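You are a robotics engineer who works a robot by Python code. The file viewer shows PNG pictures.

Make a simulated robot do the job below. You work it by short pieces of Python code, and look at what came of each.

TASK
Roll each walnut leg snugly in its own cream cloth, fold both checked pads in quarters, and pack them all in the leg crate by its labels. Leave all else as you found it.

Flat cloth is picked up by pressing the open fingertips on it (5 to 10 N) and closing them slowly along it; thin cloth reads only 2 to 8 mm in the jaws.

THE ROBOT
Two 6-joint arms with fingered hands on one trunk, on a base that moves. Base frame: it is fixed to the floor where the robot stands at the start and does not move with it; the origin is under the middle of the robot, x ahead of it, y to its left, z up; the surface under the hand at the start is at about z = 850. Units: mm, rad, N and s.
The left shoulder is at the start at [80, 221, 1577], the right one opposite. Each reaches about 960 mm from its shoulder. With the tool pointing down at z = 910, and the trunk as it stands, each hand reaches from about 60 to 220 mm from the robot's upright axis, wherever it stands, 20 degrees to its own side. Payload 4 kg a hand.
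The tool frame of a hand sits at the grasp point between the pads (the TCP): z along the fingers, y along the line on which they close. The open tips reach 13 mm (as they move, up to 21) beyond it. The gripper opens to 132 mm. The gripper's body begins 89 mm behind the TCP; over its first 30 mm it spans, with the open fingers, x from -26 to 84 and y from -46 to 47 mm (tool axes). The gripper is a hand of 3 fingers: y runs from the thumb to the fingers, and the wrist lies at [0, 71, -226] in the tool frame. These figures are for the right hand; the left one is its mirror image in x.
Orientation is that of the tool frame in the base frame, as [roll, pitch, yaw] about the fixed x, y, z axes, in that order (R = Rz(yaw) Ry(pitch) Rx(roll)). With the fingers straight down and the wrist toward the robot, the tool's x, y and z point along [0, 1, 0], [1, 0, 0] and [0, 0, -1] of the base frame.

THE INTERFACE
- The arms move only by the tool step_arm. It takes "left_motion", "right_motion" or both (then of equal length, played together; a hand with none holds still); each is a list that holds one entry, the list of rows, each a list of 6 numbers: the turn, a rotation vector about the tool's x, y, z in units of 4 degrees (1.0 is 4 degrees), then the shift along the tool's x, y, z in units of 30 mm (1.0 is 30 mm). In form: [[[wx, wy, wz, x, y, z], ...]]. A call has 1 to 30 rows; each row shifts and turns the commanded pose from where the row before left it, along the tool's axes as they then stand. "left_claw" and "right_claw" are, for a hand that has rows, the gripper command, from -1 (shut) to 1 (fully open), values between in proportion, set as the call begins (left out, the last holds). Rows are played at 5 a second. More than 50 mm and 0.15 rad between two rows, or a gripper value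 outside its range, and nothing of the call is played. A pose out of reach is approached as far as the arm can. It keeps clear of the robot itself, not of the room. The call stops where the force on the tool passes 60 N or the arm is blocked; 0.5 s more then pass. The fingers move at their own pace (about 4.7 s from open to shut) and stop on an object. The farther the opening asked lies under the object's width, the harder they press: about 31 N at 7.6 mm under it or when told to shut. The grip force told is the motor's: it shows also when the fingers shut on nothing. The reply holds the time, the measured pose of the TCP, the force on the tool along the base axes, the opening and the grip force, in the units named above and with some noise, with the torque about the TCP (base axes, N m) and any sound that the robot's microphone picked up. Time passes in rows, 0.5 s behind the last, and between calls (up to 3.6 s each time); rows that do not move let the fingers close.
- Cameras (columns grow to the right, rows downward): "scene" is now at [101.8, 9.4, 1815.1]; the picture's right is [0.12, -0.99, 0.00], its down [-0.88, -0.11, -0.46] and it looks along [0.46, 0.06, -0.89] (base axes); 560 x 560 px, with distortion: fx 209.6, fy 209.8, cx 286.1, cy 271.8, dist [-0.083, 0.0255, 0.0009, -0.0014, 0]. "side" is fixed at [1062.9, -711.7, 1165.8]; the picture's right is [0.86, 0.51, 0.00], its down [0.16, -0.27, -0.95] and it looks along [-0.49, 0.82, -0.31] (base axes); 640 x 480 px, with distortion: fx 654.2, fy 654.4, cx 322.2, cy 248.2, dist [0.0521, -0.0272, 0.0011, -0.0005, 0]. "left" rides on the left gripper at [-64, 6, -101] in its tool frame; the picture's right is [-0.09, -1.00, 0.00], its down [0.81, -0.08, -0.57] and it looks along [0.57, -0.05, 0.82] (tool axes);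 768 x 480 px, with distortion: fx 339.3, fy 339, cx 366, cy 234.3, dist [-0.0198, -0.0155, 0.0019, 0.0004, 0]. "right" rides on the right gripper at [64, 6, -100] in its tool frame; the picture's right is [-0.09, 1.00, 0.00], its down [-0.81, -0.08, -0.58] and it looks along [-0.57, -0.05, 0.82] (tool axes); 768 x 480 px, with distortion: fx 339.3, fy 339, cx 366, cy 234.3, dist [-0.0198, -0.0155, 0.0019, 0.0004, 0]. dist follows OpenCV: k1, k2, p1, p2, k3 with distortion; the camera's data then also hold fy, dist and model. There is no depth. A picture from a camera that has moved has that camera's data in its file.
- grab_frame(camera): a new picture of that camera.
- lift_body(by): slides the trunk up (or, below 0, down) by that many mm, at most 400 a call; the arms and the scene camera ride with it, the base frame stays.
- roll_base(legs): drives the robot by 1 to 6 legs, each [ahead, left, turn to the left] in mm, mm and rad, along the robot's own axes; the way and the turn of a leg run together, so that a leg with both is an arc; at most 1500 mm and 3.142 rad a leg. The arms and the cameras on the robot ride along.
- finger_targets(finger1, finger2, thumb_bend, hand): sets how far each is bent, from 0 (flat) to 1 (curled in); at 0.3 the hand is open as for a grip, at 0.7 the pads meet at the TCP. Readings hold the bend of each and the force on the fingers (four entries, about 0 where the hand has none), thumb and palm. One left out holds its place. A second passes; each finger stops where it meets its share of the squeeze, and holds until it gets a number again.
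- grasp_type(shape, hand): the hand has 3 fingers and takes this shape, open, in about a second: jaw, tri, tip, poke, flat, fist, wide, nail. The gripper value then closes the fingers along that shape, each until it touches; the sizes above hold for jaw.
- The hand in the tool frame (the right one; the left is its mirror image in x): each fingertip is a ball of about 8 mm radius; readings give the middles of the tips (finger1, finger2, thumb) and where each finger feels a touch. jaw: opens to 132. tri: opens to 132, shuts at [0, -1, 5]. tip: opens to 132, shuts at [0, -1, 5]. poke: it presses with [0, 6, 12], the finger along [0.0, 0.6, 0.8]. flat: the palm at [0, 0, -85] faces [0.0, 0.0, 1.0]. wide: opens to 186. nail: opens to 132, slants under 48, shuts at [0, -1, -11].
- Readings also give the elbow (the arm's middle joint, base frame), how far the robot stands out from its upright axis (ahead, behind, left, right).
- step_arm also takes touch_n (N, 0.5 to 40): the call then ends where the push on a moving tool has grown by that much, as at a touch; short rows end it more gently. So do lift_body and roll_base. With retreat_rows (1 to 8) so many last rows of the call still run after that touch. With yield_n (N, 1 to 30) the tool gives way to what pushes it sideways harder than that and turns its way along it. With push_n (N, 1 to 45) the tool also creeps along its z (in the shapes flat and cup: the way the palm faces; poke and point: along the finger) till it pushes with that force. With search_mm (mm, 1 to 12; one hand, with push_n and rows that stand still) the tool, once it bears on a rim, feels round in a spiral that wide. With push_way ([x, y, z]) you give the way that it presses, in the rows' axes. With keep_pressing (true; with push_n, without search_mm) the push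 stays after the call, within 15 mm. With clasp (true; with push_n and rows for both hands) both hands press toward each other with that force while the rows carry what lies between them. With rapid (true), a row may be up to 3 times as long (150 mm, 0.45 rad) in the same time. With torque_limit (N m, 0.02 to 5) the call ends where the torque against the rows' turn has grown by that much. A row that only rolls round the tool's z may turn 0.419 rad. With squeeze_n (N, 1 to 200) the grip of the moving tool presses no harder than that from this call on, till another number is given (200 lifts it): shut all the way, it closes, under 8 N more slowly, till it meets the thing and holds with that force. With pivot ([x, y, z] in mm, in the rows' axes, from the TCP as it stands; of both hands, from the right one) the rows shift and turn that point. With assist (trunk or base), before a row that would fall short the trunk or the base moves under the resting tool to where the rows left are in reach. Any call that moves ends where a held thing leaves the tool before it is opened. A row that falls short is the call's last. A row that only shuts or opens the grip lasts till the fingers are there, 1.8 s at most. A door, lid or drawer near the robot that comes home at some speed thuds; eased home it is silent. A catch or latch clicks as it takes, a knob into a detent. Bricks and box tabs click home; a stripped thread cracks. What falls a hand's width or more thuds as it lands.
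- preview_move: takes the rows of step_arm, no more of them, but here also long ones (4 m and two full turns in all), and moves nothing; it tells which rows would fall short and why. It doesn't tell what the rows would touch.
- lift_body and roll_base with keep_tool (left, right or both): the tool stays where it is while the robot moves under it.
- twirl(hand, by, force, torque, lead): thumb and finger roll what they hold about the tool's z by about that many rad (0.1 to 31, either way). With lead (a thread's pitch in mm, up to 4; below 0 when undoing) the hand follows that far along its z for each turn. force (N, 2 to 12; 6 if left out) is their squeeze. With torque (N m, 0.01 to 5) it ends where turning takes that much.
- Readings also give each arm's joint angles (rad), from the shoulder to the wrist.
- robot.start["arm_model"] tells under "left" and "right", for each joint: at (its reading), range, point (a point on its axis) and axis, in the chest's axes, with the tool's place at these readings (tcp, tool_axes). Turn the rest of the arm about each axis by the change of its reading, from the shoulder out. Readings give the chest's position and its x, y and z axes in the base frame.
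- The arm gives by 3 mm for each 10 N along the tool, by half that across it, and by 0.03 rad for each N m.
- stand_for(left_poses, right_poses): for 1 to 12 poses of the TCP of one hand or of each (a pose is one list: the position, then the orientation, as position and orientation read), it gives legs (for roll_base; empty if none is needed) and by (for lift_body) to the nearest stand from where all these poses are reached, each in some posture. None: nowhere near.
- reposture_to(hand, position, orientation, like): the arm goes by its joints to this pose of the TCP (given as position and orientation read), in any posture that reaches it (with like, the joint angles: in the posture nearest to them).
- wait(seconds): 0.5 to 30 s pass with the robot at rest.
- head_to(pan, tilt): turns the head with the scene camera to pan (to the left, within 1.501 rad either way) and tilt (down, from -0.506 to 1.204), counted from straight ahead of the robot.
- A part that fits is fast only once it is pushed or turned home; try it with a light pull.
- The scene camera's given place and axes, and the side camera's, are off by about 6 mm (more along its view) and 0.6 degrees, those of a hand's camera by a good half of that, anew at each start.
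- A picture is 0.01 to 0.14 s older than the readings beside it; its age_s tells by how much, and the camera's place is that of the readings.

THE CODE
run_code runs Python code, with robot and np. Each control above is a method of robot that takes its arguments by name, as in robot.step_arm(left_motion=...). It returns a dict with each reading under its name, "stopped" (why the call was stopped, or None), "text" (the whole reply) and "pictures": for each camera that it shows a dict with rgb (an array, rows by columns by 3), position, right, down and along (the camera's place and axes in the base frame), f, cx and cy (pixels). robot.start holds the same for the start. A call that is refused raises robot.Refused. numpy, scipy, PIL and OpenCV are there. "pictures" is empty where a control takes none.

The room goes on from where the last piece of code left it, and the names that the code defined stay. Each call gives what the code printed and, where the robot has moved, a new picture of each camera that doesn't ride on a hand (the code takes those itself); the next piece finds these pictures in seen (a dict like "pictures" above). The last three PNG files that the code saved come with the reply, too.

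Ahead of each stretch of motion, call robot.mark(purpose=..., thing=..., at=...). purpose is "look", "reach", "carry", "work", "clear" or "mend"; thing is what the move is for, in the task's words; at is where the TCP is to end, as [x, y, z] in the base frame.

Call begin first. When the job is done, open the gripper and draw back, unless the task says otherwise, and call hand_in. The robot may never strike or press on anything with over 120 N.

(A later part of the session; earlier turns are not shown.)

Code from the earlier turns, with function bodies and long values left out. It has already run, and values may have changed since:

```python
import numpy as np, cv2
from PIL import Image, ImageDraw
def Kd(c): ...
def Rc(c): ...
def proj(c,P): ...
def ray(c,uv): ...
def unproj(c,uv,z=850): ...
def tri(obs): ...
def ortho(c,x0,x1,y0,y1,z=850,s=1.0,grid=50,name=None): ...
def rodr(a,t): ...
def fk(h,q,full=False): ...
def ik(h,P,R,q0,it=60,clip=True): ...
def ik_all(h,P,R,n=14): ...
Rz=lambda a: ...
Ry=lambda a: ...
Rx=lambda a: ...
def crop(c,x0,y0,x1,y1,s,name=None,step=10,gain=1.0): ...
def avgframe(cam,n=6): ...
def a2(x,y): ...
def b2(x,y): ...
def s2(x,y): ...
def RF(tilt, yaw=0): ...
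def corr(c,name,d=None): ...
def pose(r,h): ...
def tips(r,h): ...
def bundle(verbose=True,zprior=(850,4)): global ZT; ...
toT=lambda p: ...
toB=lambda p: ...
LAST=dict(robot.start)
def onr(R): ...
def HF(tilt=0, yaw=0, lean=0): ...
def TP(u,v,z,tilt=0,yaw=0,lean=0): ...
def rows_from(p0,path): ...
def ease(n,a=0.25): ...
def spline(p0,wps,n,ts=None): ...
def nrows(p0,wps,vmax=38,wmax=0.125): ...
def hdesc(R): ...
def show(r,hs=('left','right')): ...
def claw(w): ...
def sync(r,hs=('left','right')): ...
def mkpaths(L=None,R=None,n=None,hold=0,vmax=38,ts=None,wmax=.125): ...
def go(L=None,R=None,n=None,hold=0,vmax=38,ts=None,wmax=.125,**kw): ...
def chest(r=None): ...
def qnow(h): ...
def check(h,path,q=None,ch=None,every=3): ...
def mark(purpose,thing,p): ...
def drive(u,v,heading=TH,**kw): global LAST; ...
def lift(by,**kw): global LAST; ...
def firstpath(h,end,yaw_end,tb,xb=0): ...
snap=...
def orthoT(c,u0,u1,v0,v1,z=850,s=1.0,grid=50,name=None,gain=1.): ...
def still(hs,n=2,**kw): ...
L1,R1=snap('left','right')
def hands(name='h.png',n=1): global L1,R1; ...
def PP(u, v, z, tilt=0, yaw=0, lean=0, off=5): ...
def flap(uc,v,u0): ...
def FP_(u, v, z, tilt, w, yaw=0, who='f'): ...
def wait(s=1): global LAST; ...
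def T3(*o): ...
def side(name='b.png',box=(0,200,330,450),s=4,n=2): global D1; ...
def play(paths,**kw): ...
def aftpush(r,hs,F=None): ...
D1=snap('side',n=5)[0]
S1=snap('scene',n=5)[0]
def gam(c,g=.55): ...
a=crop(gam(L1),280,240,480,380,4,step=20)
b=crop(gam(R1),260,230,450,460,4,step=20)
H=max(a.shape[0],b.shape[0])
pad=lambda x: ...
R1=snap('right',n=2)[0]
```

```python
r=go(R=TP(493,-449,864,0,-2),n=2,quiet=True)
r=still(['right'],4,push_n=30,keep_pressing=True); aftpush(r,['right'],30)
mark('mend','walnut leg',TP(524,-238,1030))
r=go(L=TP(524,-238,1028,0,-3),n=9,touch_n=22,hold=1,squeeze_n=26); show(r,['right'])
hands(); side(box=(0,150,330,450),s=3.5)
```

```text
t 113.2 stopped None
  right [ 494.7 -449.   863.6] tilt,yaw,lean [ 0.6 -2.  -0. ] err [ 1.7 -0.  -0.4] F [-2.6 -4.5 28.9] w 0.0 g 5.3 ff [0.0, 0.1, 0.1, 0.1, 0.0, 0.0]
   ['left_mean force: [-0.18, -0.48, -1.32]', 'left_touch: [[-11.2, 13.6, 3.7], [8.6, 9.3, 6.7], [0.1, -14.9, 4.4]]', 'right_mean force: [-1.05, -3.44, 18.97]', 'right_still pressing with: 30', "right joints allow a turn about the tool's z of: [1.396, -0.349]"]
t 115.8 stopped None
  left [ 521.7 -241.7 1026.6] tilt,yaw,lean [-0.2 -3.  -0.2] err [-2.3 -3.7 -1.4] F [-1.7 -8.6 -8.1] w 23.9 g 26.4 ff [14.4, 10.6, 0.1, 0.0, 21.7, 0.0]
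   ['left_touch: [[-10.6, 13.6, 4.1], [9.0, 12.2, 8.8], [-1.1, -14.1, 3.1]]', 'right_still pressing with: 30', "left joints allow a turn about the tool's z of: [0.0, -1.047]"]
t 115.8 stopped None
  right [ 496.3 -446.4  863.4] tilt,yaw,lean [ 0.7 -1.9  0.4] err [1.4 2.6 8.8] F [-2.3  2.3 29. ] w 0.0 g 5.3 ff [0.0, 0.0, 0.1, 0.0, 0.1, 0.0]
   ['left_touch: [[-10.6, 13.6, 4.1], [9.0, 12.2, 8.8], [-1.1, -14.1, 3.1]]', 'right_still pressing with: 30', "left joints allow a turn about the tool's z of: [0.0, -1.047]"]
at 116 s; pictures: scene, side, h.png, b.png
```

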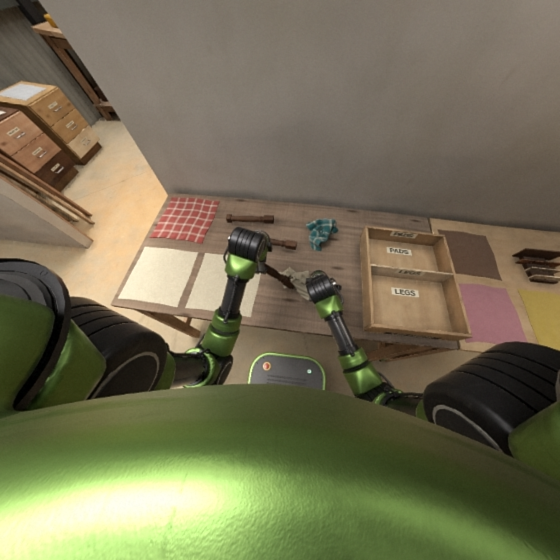

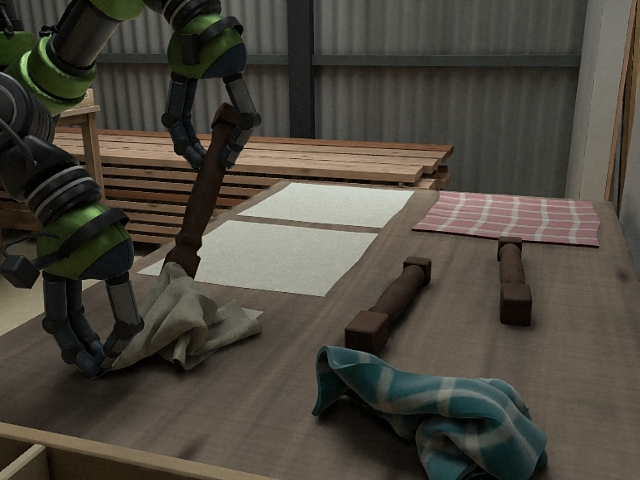

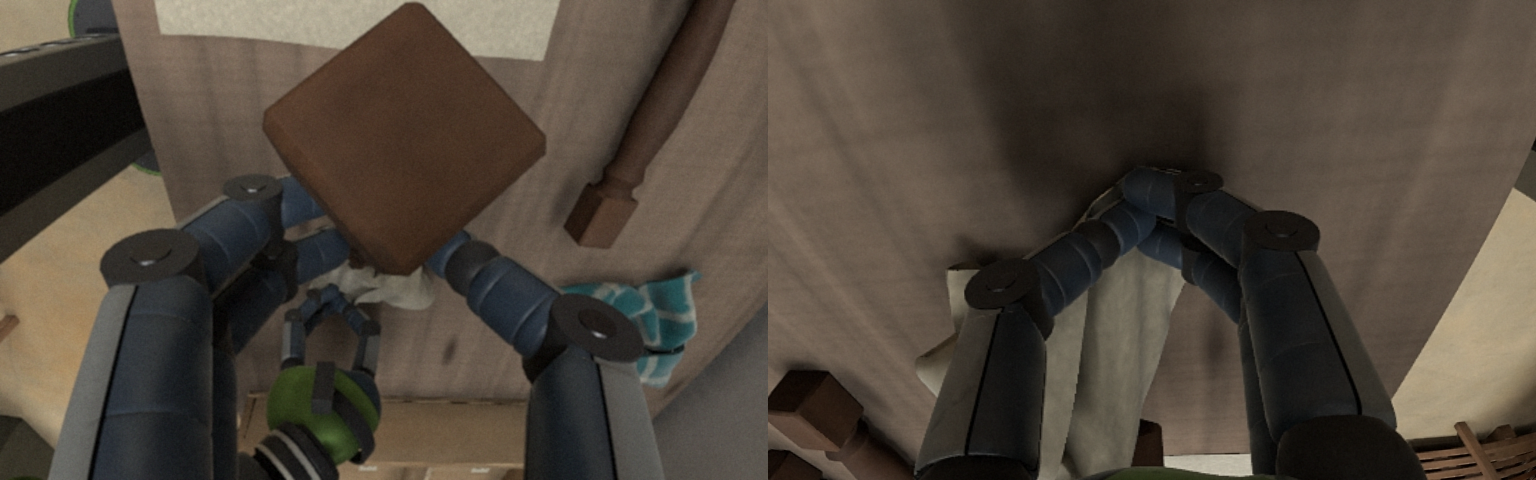

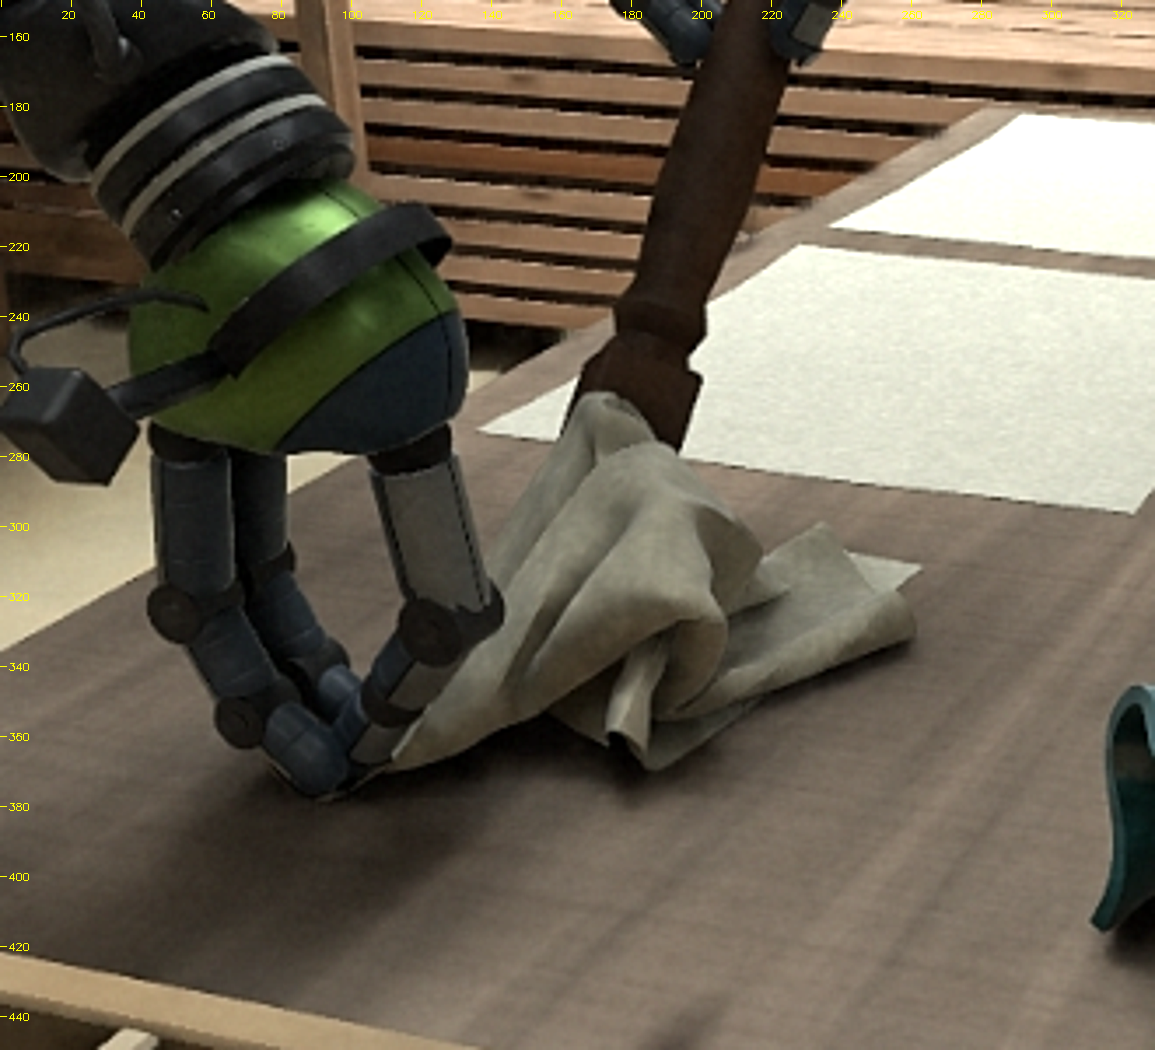

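```python
r=go(L=TP(525,-225,1041,0,-2),n=5,touch_n=15,hold=1); show(r,['right'])
hands(); side(box=(0,120,330,420),s=3.5)
```

```text
t 121.3 stopped stopped in row 5 (left hand): the held thing left the tool; the commanded pose is now the measured one
  left [ 523.5 -226.  1041.5] tilt,yaw,lean [ 0.  -1.8  0. ] err [-1.5 -1.   0.5] F [-0.3 -0.1 -0.3] w 4.4 g 0.1 ff [0.0, 0.1, 0.0, 0.1, 0.0, 0.0]
   ['right_still pressing with: 30', "left joints allow a turn about the tool's z of: [0.0, -1.047]", 'heard: thud']
t 121.3 stopped stopped in row 5 (left hand): the held thing left the tool; the commanded pose is now the measured one
  right [ 496.5 -445.8  863.4] tilt,yaw,lean [ 0.8 -1.8  0.3] err [1.7 3.2 8.8] F [-1.4  1.5 29.1] w 0.0 g 5.0 ff [0.0, 0.0, 0.0, 0.1, 0.1, 0.0]
   ['right_still pressing with: 30', "left joints allow a turn about the tool's z of: [0.0, -1.047]", 'heard: thud']
at 121 s; pictures: scene, side, h.png, b.png
```

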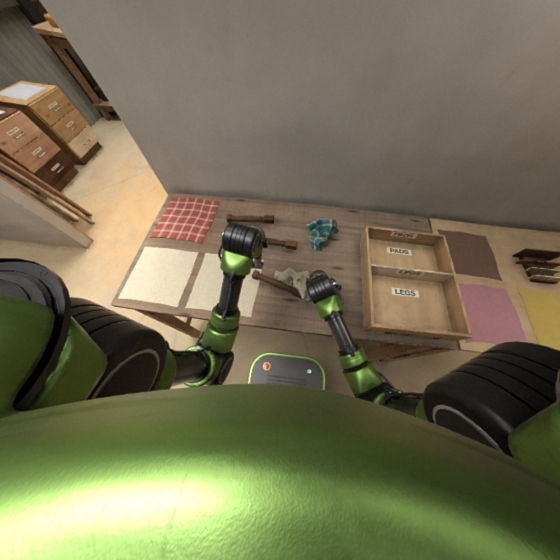

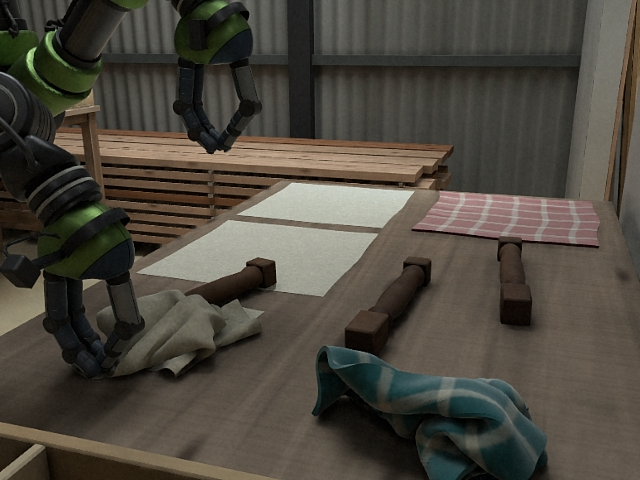

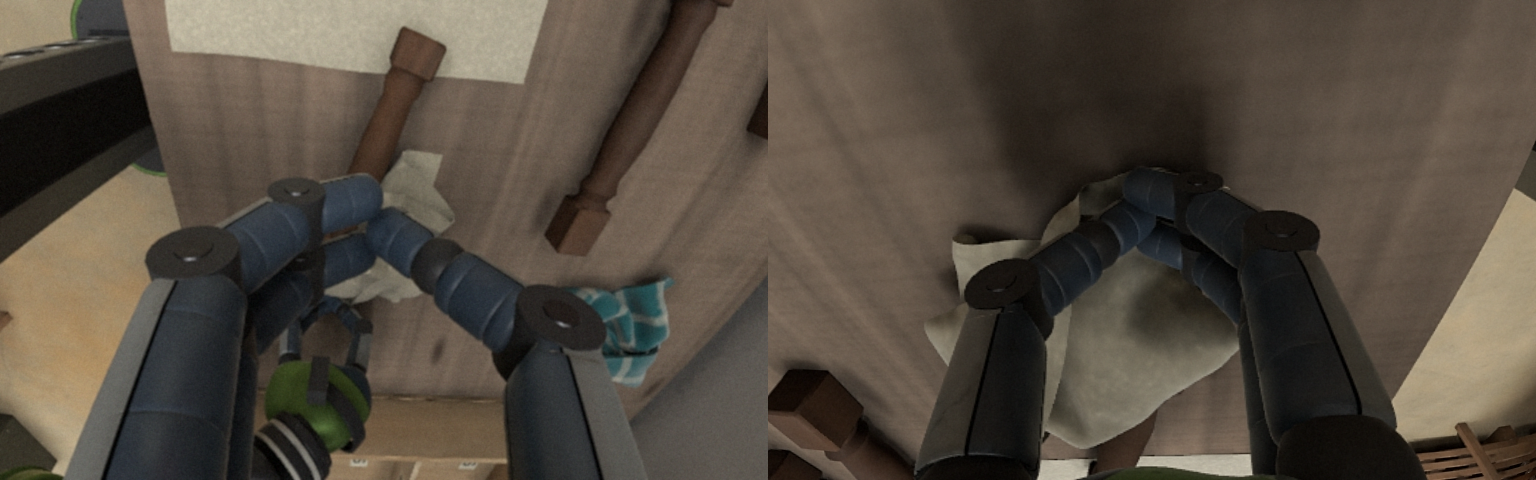

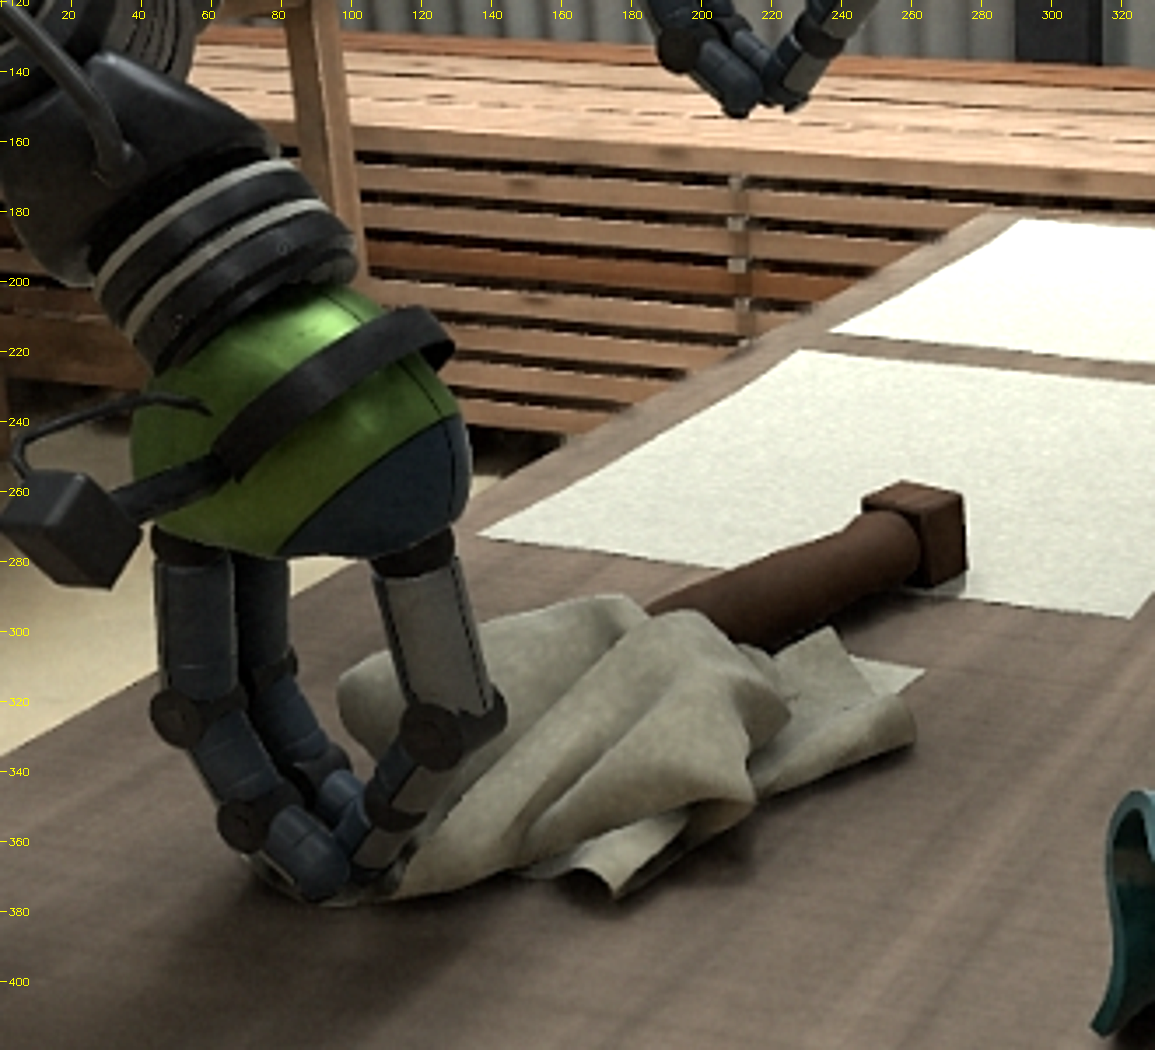

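```python
r=still(['right'],4,push_n=10,keep_pressing=True); aftpush(r,['right'],10)
hands(n=3); D1=snap('side',n=4)[0]; S1=snap('scene',n=4)[0]
crop(gam(D1),80,240,300,390,6.5,'b.png')
orthoT(S1,400,660,-500,-150,z=865,s=3,grid=20,gain=1.3,name='c.png');
a=orthoT(L1,400,660,-400,-150,z=865,s=3,grid=20,gain=1.3,name='a.png');
```

```text
t 122.5 stopped None
  right [ 495.9 -446.9  864. ] tilt,yaw,lean [ 0.3 -1.9  0.2] err [1.1 2.1 9.4] F [ 0.9  2.1 11.4] w 0.0 g 4.7 ff [0.1, 0.0, 0.0, 0.0, 0.1, 0.0]
   ['left_mean force: [-0.05, -0.54, 0.03]', 'right_mean force: [0.31, 2.31, 15.86]', 'right_still pressing with: 10', "right joints allow a turn about the tool's z of: [1.396, -0.349]"]
at 122 s; pictures: scene, side, b.png, c.png, a.png
```

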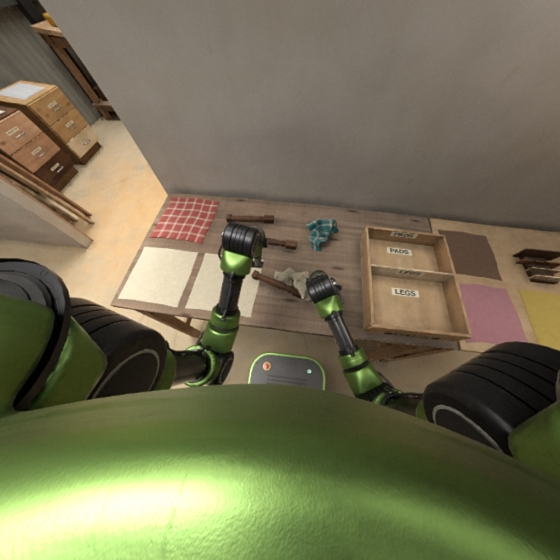

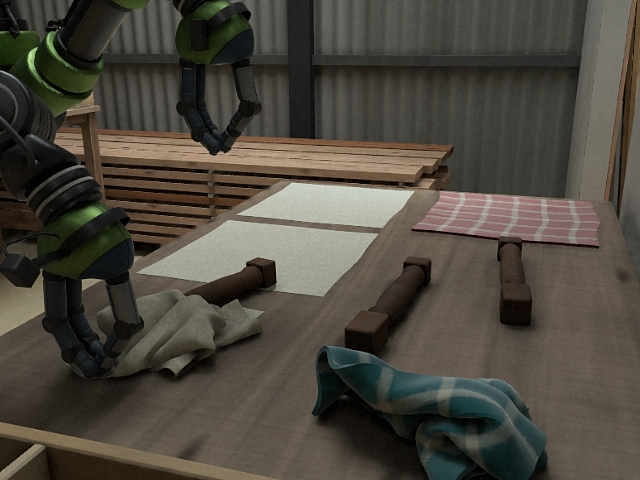

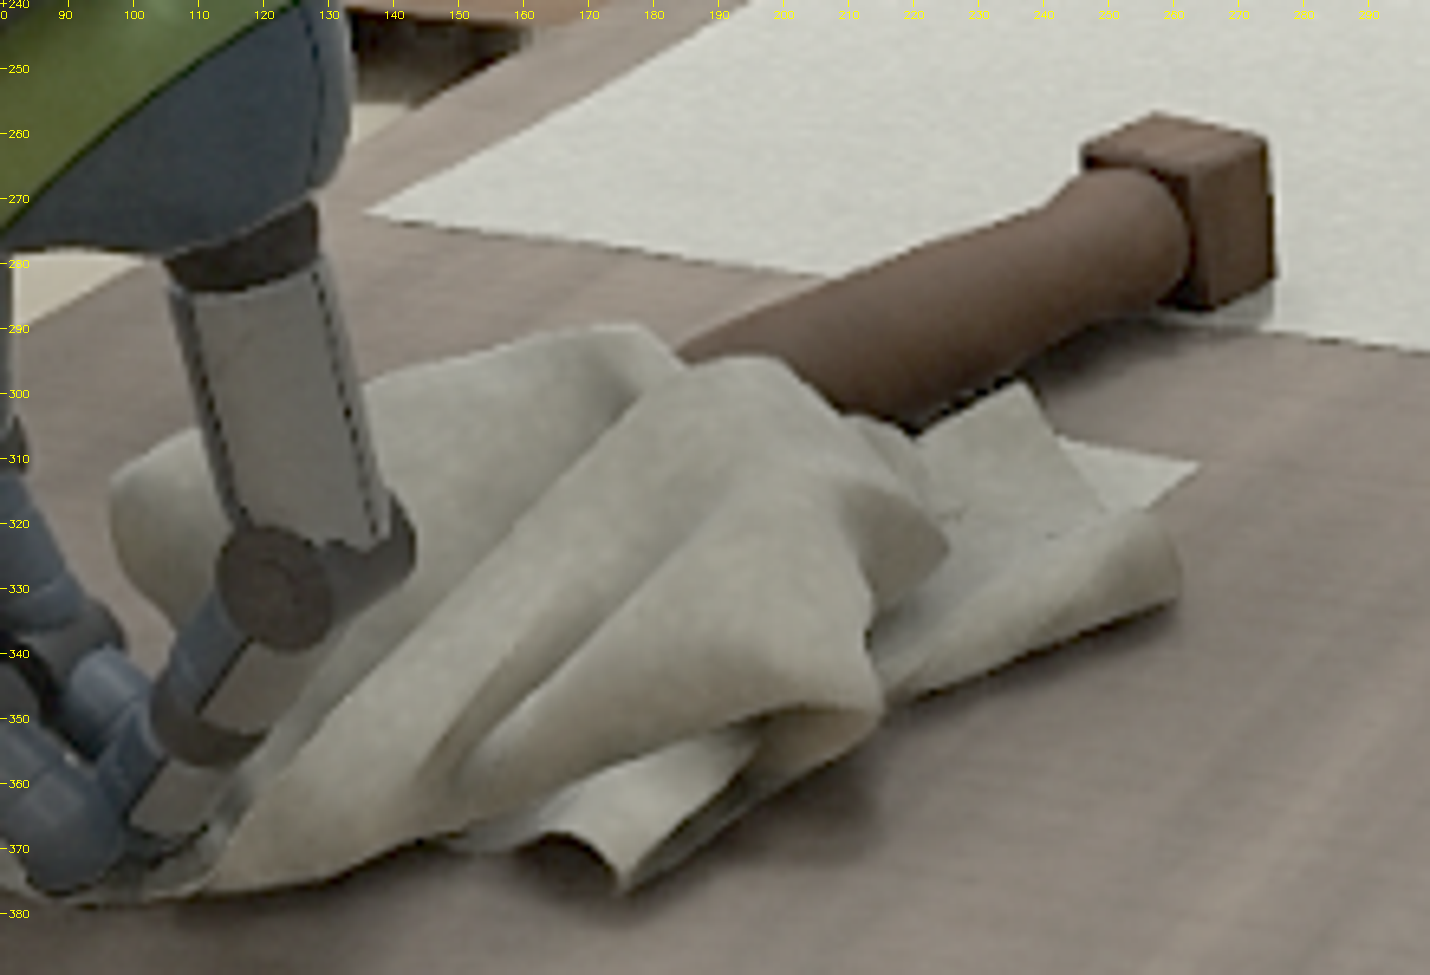

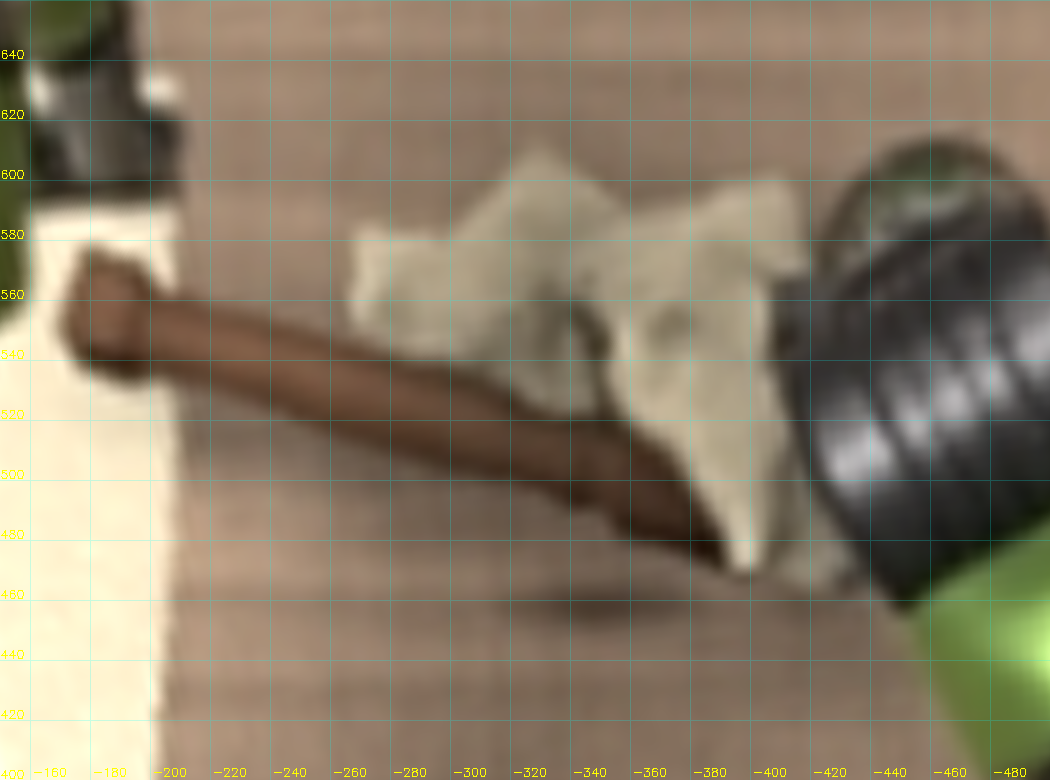

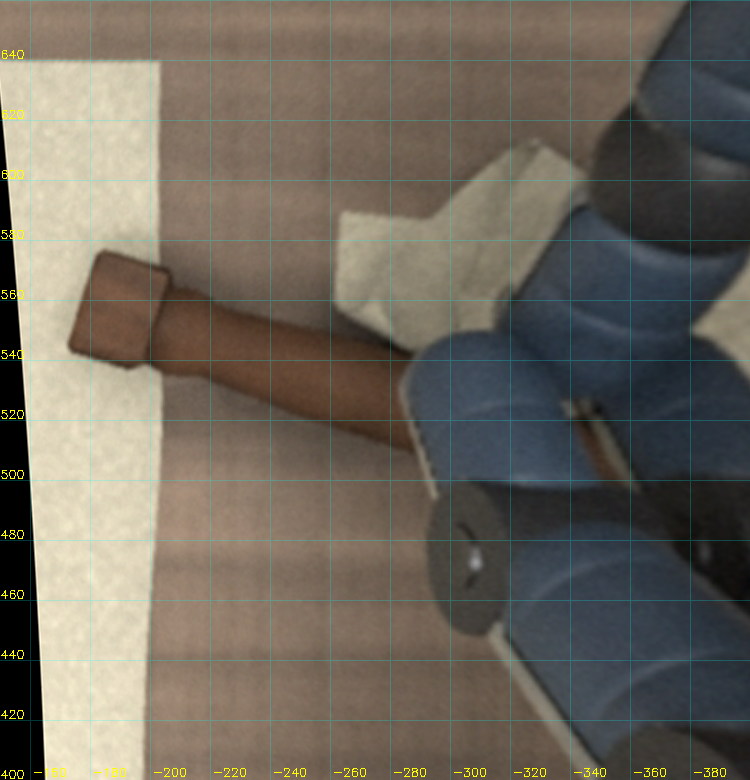

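```python
mark('mend','walnut leg',TP(523,-293,871))
P=mkpaths([TP(523,-270,960,0,-8),TP(523,-293,905,0,-15),TP(523,-293,871,0,-15)],vmax=26)
r=play(P,preview=True)
if 'fall short' not in r['text']:
    r=play(P,lw=44)
    hands(); print(toT(tips(LAST,'left')))
```

```text
every row is in reach
left fingertips at the last pose, as now bent (base frame): [[572.0, -158.0, 866.0], [572.0, -182.0, 865.0], [581.0, -170.0, 868.0]]
t 124.9 stopped None
  left [ 523.8 -293.1  870.3] tilt,yaw,lean [ -0.3 -14.9   0.2] err [ 0.8 -0.1 -0.7] F [ 0.1 -0.6  0.1] w 43.7 g 0.1 ff [0.1, 0.0, 0.0, 0.1, 0.1, 0.1]
   ['right_still pressing with: 10', "left joints allow a turn about the tool's z of: [0.0, -1.745]"]
[[ 498.17 -273.56  864.82]
 [ 490.78 -296.74  864.72]
 [ 554.2  -301.46  866.42]]
at 125 s; pictures: scene, side, h.png
```

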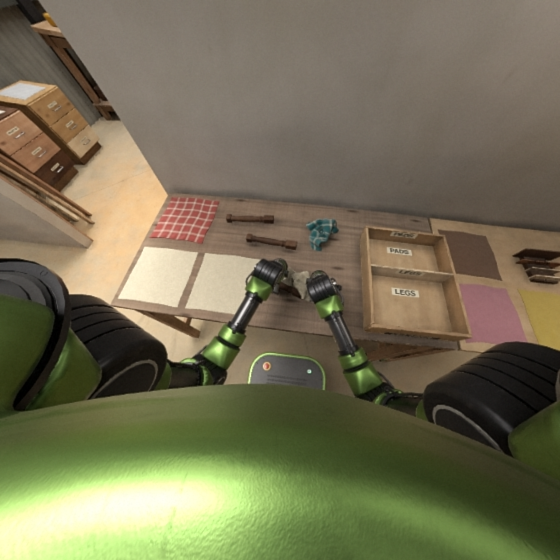

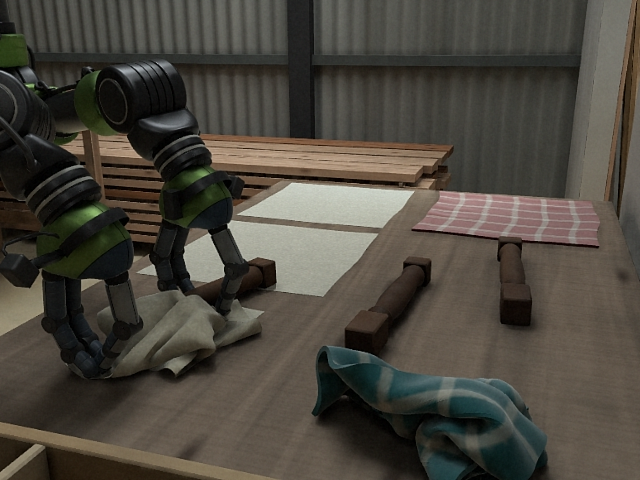

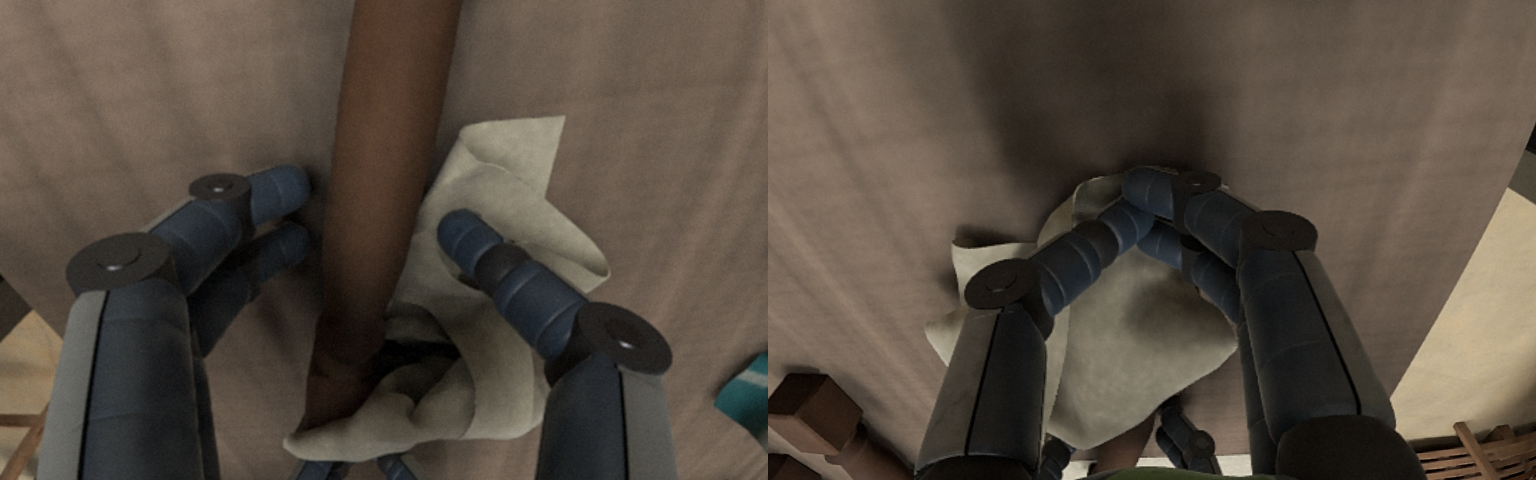

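```python
r=still(['left'],3,lw=0,squeeze_n=16)
r=go(L=TP(528,-248,876,0,-8),n=9,touch_n=5,hold=1); show(r,['right'])
hands(); side(box=(0,150,330,420),s=3.5)
```

```text
t 126.5 stopped None
  left [ 523.8 -293.1  870.1] tilt,yaw,lean [ -0.3 -14.9   0.2] err [ 0.8 -0.1 -0.9] F [-0.4 -0.6  0.4] w 24.2 g 15.7 ff [7.7, 8.4, 0.1, 0.0, 16.0, 0.0]
   ['left_mean force: [-0.24, -0.53, 0.45]', 'left_touch: [[-11.2, 14.1, 5.5], [11.4, 13.9, 5.0], [0.0, -15.7, 3.9]]', 'right_mean force: [1.13, 1.66, 9.91]', 'right_still pressing with: 10', "left joints allow a turn about the tool's z of: [0.0, -1.745]"]
t 129.0 stopped None
  left [ 529.5 -248.3  875. ] tilt,yaw,lean [-0.2 -7.9 -0.2] err [ 1.5 -0.3 -1. ] F [ 0.1 -0.3 -1.4] w 24.2 g 16.2 ff [8.0, 8.2, 0.1, 0.0, 16.0, 0.0]
   ['left_touch: [[-11.1, 13.8, 4.7], [12.1, 14.3, 4.9], [0.4, -14.9, 4.1]]', 'right_still pressing with: 10', "left joints allow a turn about the tool's z of: [0.0, -1.745]"]
t 129.0 stopped None
  right [ 495.7 -447.6  864.2] tilt,yaw,lean [ 0.3 -1.9  0.1] err [-0.3 -0.7  3.2] F [ 1.3  1.1 10.2] w 0.0 g 5.1 ff [0.1, 0.1, 0.0, 0.1, 0.1, 0.1]
   ['left_touch: [[-11.1, 13.8, 4.7], [12.1, 14.3, 4.9], [0.4, -14.9, 4.1]]', 'right_still pressing with: 10', "left joints allow a turn about the tool's z of: [0.0, -1.745]"]
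at 129 s; pictures: scene, side, h.png, b.png
```

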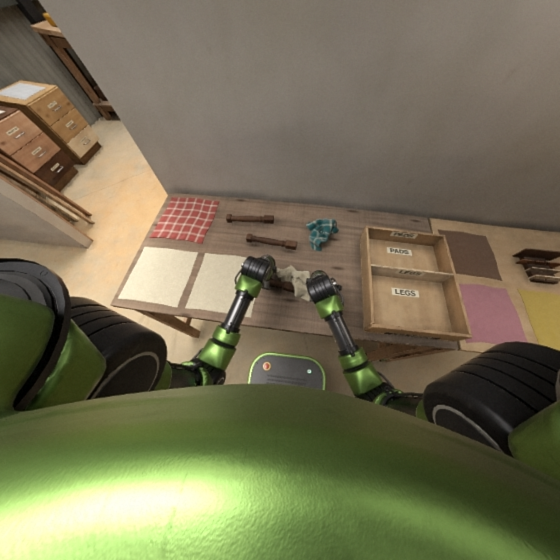

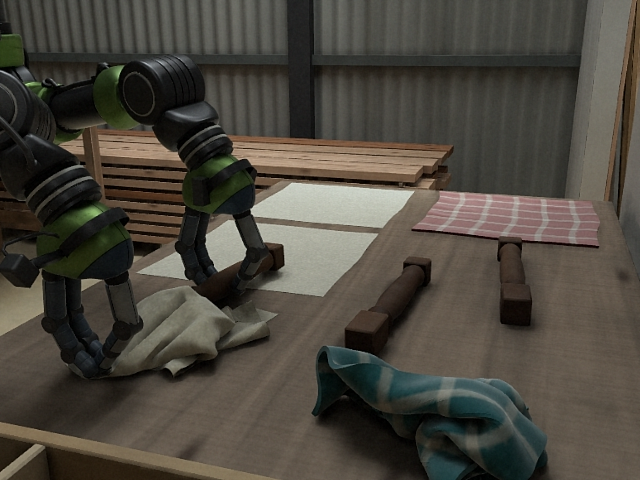

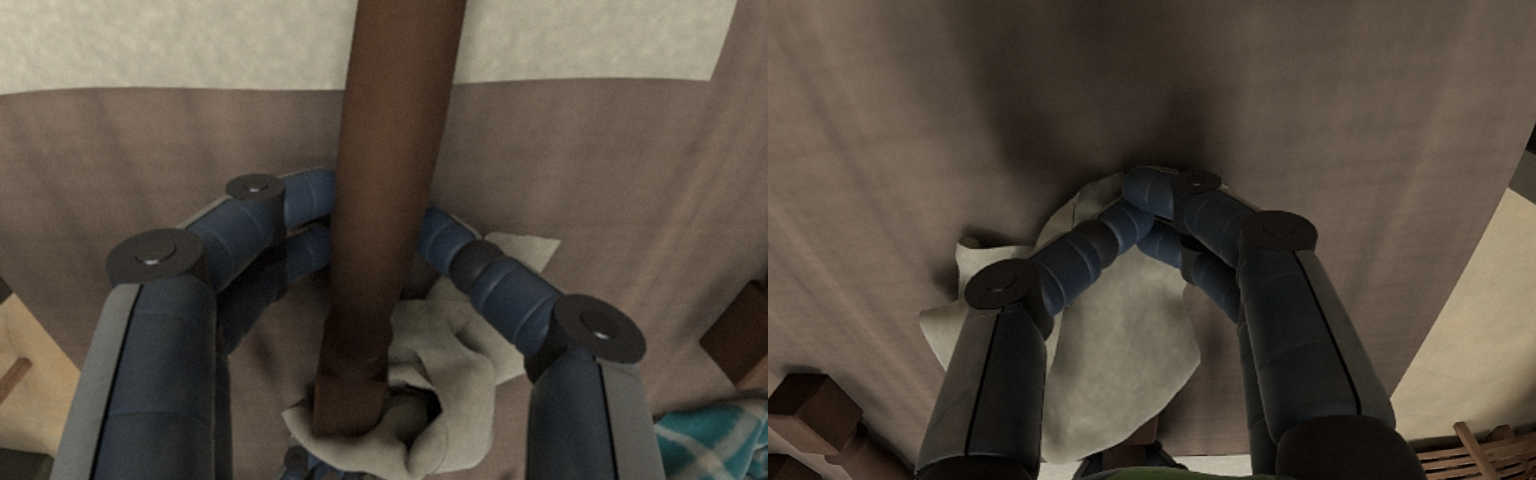

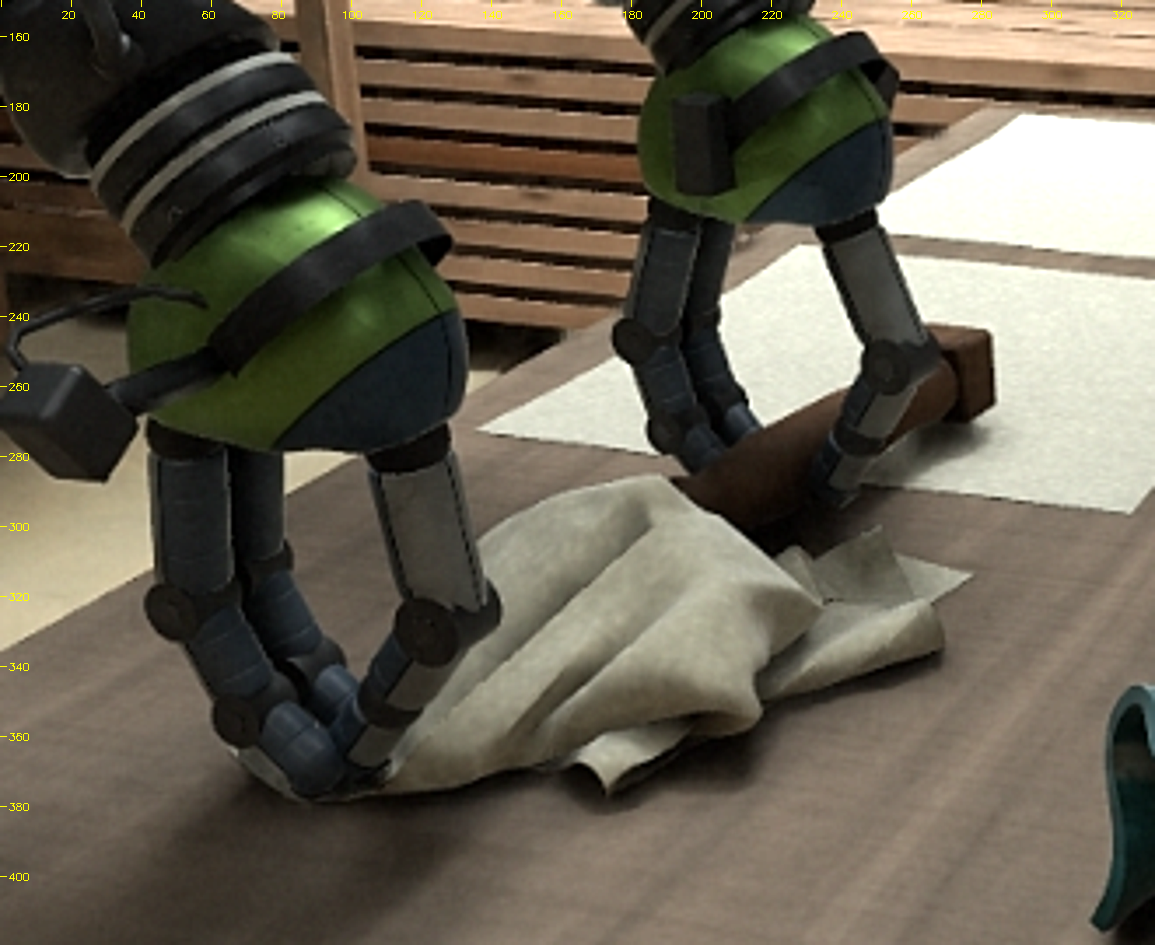

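```python
r=go(L=TP(500,-215,890,0,0),n=9,touch_n=4,hold=1); show(r,['right'])
hands(); side(box=(0,150,330,420),s=3.5)
```

```text
t 131.5 stopped None
  left [ 501.5 -215.4  889.3] tilt,yaw,lean [-0.  -0.3 -0. ] err [ 1.5 -0.4 -0.7] F [ 0.3 -0.7 -1.2] w 24.2 g 16.2 ff [7.9, 8.2, 0.1, 0.1, 16.2, 0.1]
   ['left_touch: [[-10.9, 14.4, 4.6], [12.2, 13.9, 4.8], [-0.3, -15.3, 4.0]]', 'right_still pressing with: 10', "left joints allow a turn about the tool's z of: [0.0, -1.571]"]
t 131.5 stopped None
  right [ 495.6 -447.6  864.2] tilt,yaw,lean [ 0.3 -1.9  0.1] err [-0.4 -0.6  3.2] F [ 1.7  1.3 10.1] w 0.0 g 5.0 ff [0.1, 0.1, 0.0, 0.1, 0.0, 0.0]
   ['left_touch: [[-10.9, 14.4, 4.6], [12.2, 13.9, 4.8], [-0.3, -15.3, 4.0]]', 'right_still pressing with: 10', "left joints allow a turn about the tool's z of: [0.0, -1.571]"]
at 132 s; pictures: scene, side, h.png, b.png
```

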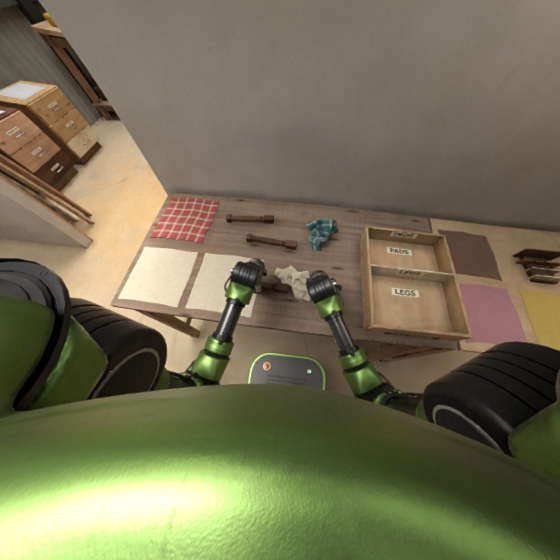

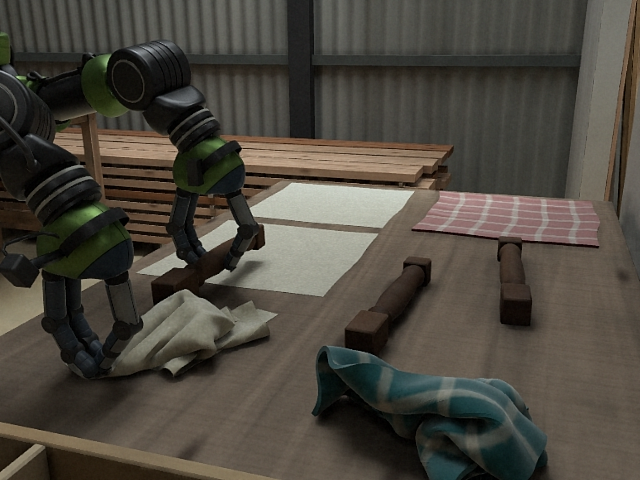

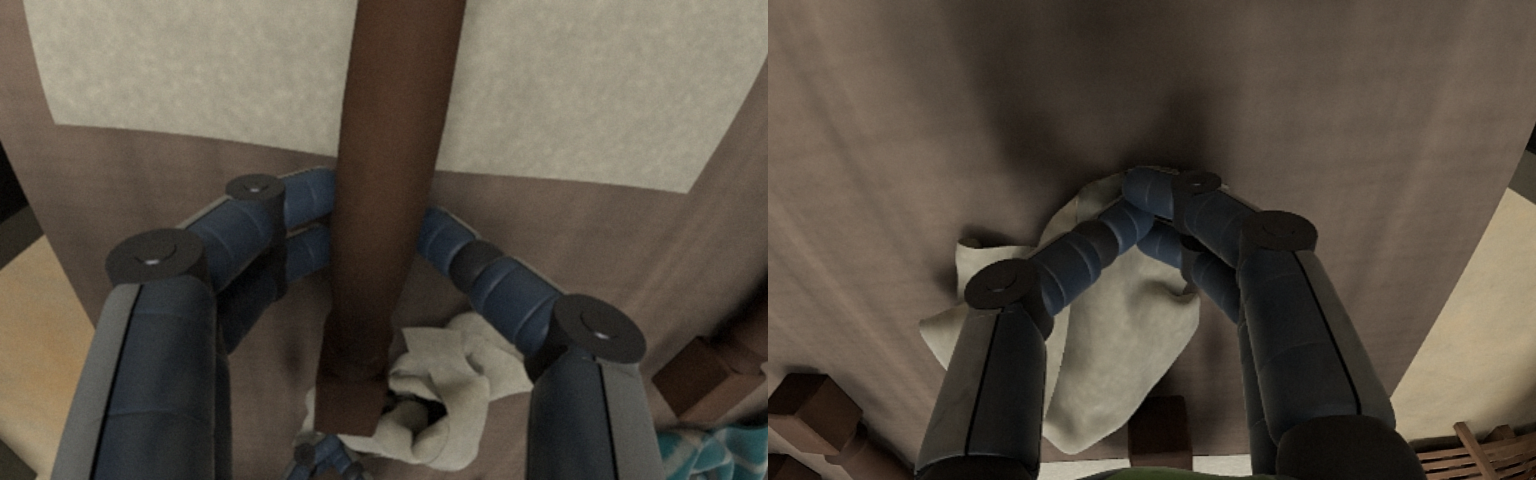

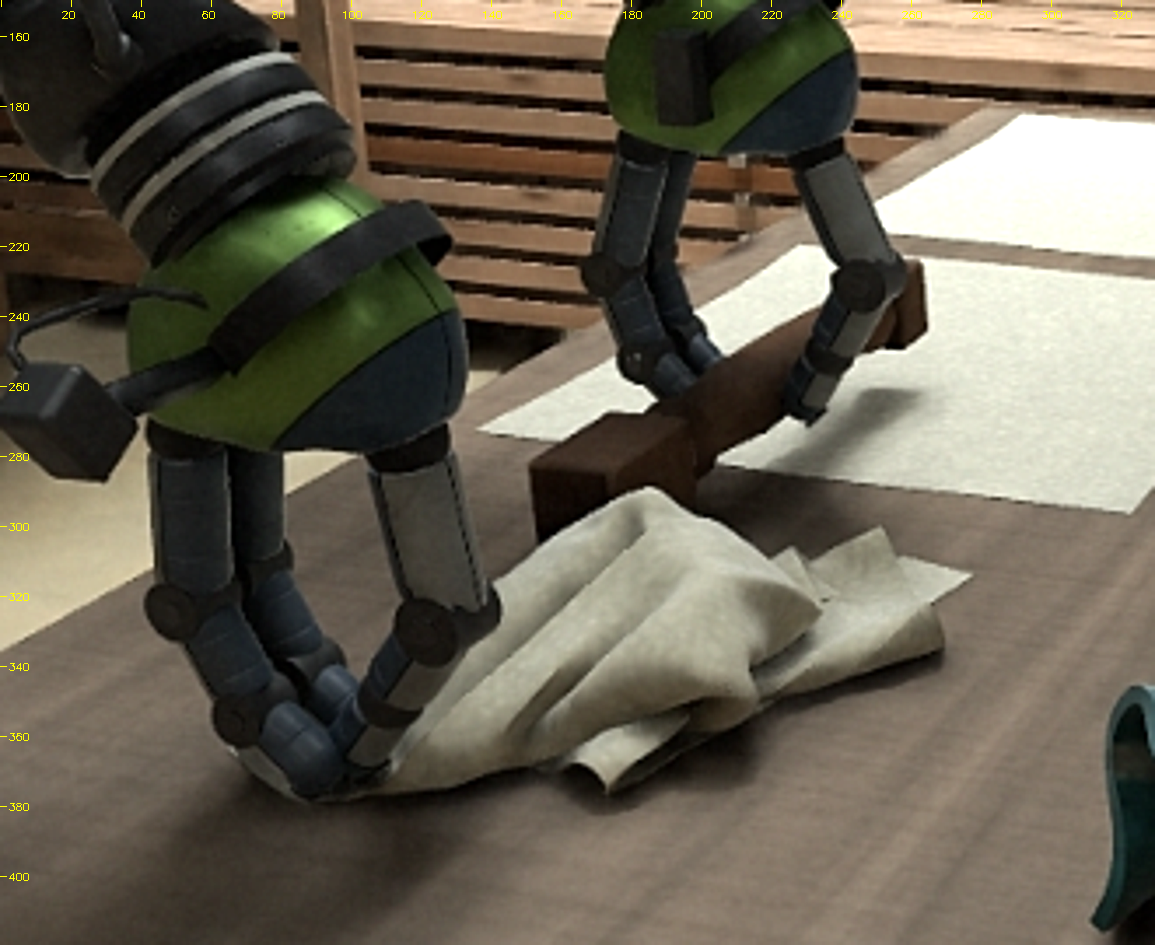

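```python
mark('clear','cream cloth',TP(440,-520,945))
r=go(R=[TP(492,-452,895,0,-2),TP(440,-520,945,0,-8)],rw=34,vmax=30)
mark('carry','walnut leg',TP(526,-62,871))
drive(72,-62)
print(toT(pose(LAST,'left')[0]))
r=go(L=[TP(520,-20,892,0,0),TP(526,-60,884,0,0),TP(526,-62,875,0,0)],vmax=28)
hands(); 
orthoT(R1,340,680,-240,120,z=865,s=2.5,grid=20,name='a.png',gain=1.2); side(box=(100,150,430,350),s=4)
```

```text
t 133.4 stopped None
  right [ 437.6 -521.9  943.3] tilt,yaw,lean [ 0.2 -8.1  0.1] err [-2.4 -1.9 -1.7] F [ 0.5 -0.2  0.3] w 32.2 g 0.1 ff [0.1, 0.0, 0.1, 0.0, 0.1, 0.0]
   ['left_touch: [[-9.9, 13.9, 5.4], [11.5, 13.4, 4.7], [-0.4, -15.5, 3.9]]', "right joints allow a turn about the tool's z of: [1.047, -0.175]"]
base [ 71.42 -66.24] 0.217
t 135.7 stopped None
  left [503.1  90.  889.8] tilt,yaw,lean [-0.1 -0.8  0.2] err [0. 0. 0.] F [-0.3 -0.4 -1.5] w 24.2 g 16.1 ff [7.8, 8.2, 0.1, 0.0, 16.1, 0.1]
  right [ 436.2 -215.6  942.7] tilt,yaw,lean [ 0.2 -8.7  0.2] err [0. 0. 0.] F [-0.  -1.  -0.2] w 32.2 g 0.0 ff [0.1, 0.0, 0.0, 0.0, 0.0, 0.1]
   ['left_touch: [[-10.8, 14.0, 4.7], [12.2, 13.7, 5.4], [0.3, -14.7, 4.0]]']
[503.05  89.97 889.8 ]
t 137.8 stopped None
  left [526.3 -59.1 875.4] tilt,yaw,lean [-0.  -0.3 -0.2] err [0.3 2.9 0.4] F [-0.2  0.  -1.2] w 24.2 g 15.9 ff [7.8, 8.2, 0.0, 0.0, 16.2, 0.0]
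   ['left_touch: [[-11.4, 14.8, 5.0], [12.5, 13.7, 4.7], [0.1, -15.0, 3.5]]', "left joints allow a turn about the tool's z of: [0.349, -1.396]"]
at 138 s; pictures: scene, side, h.png, a.png, b.png
```

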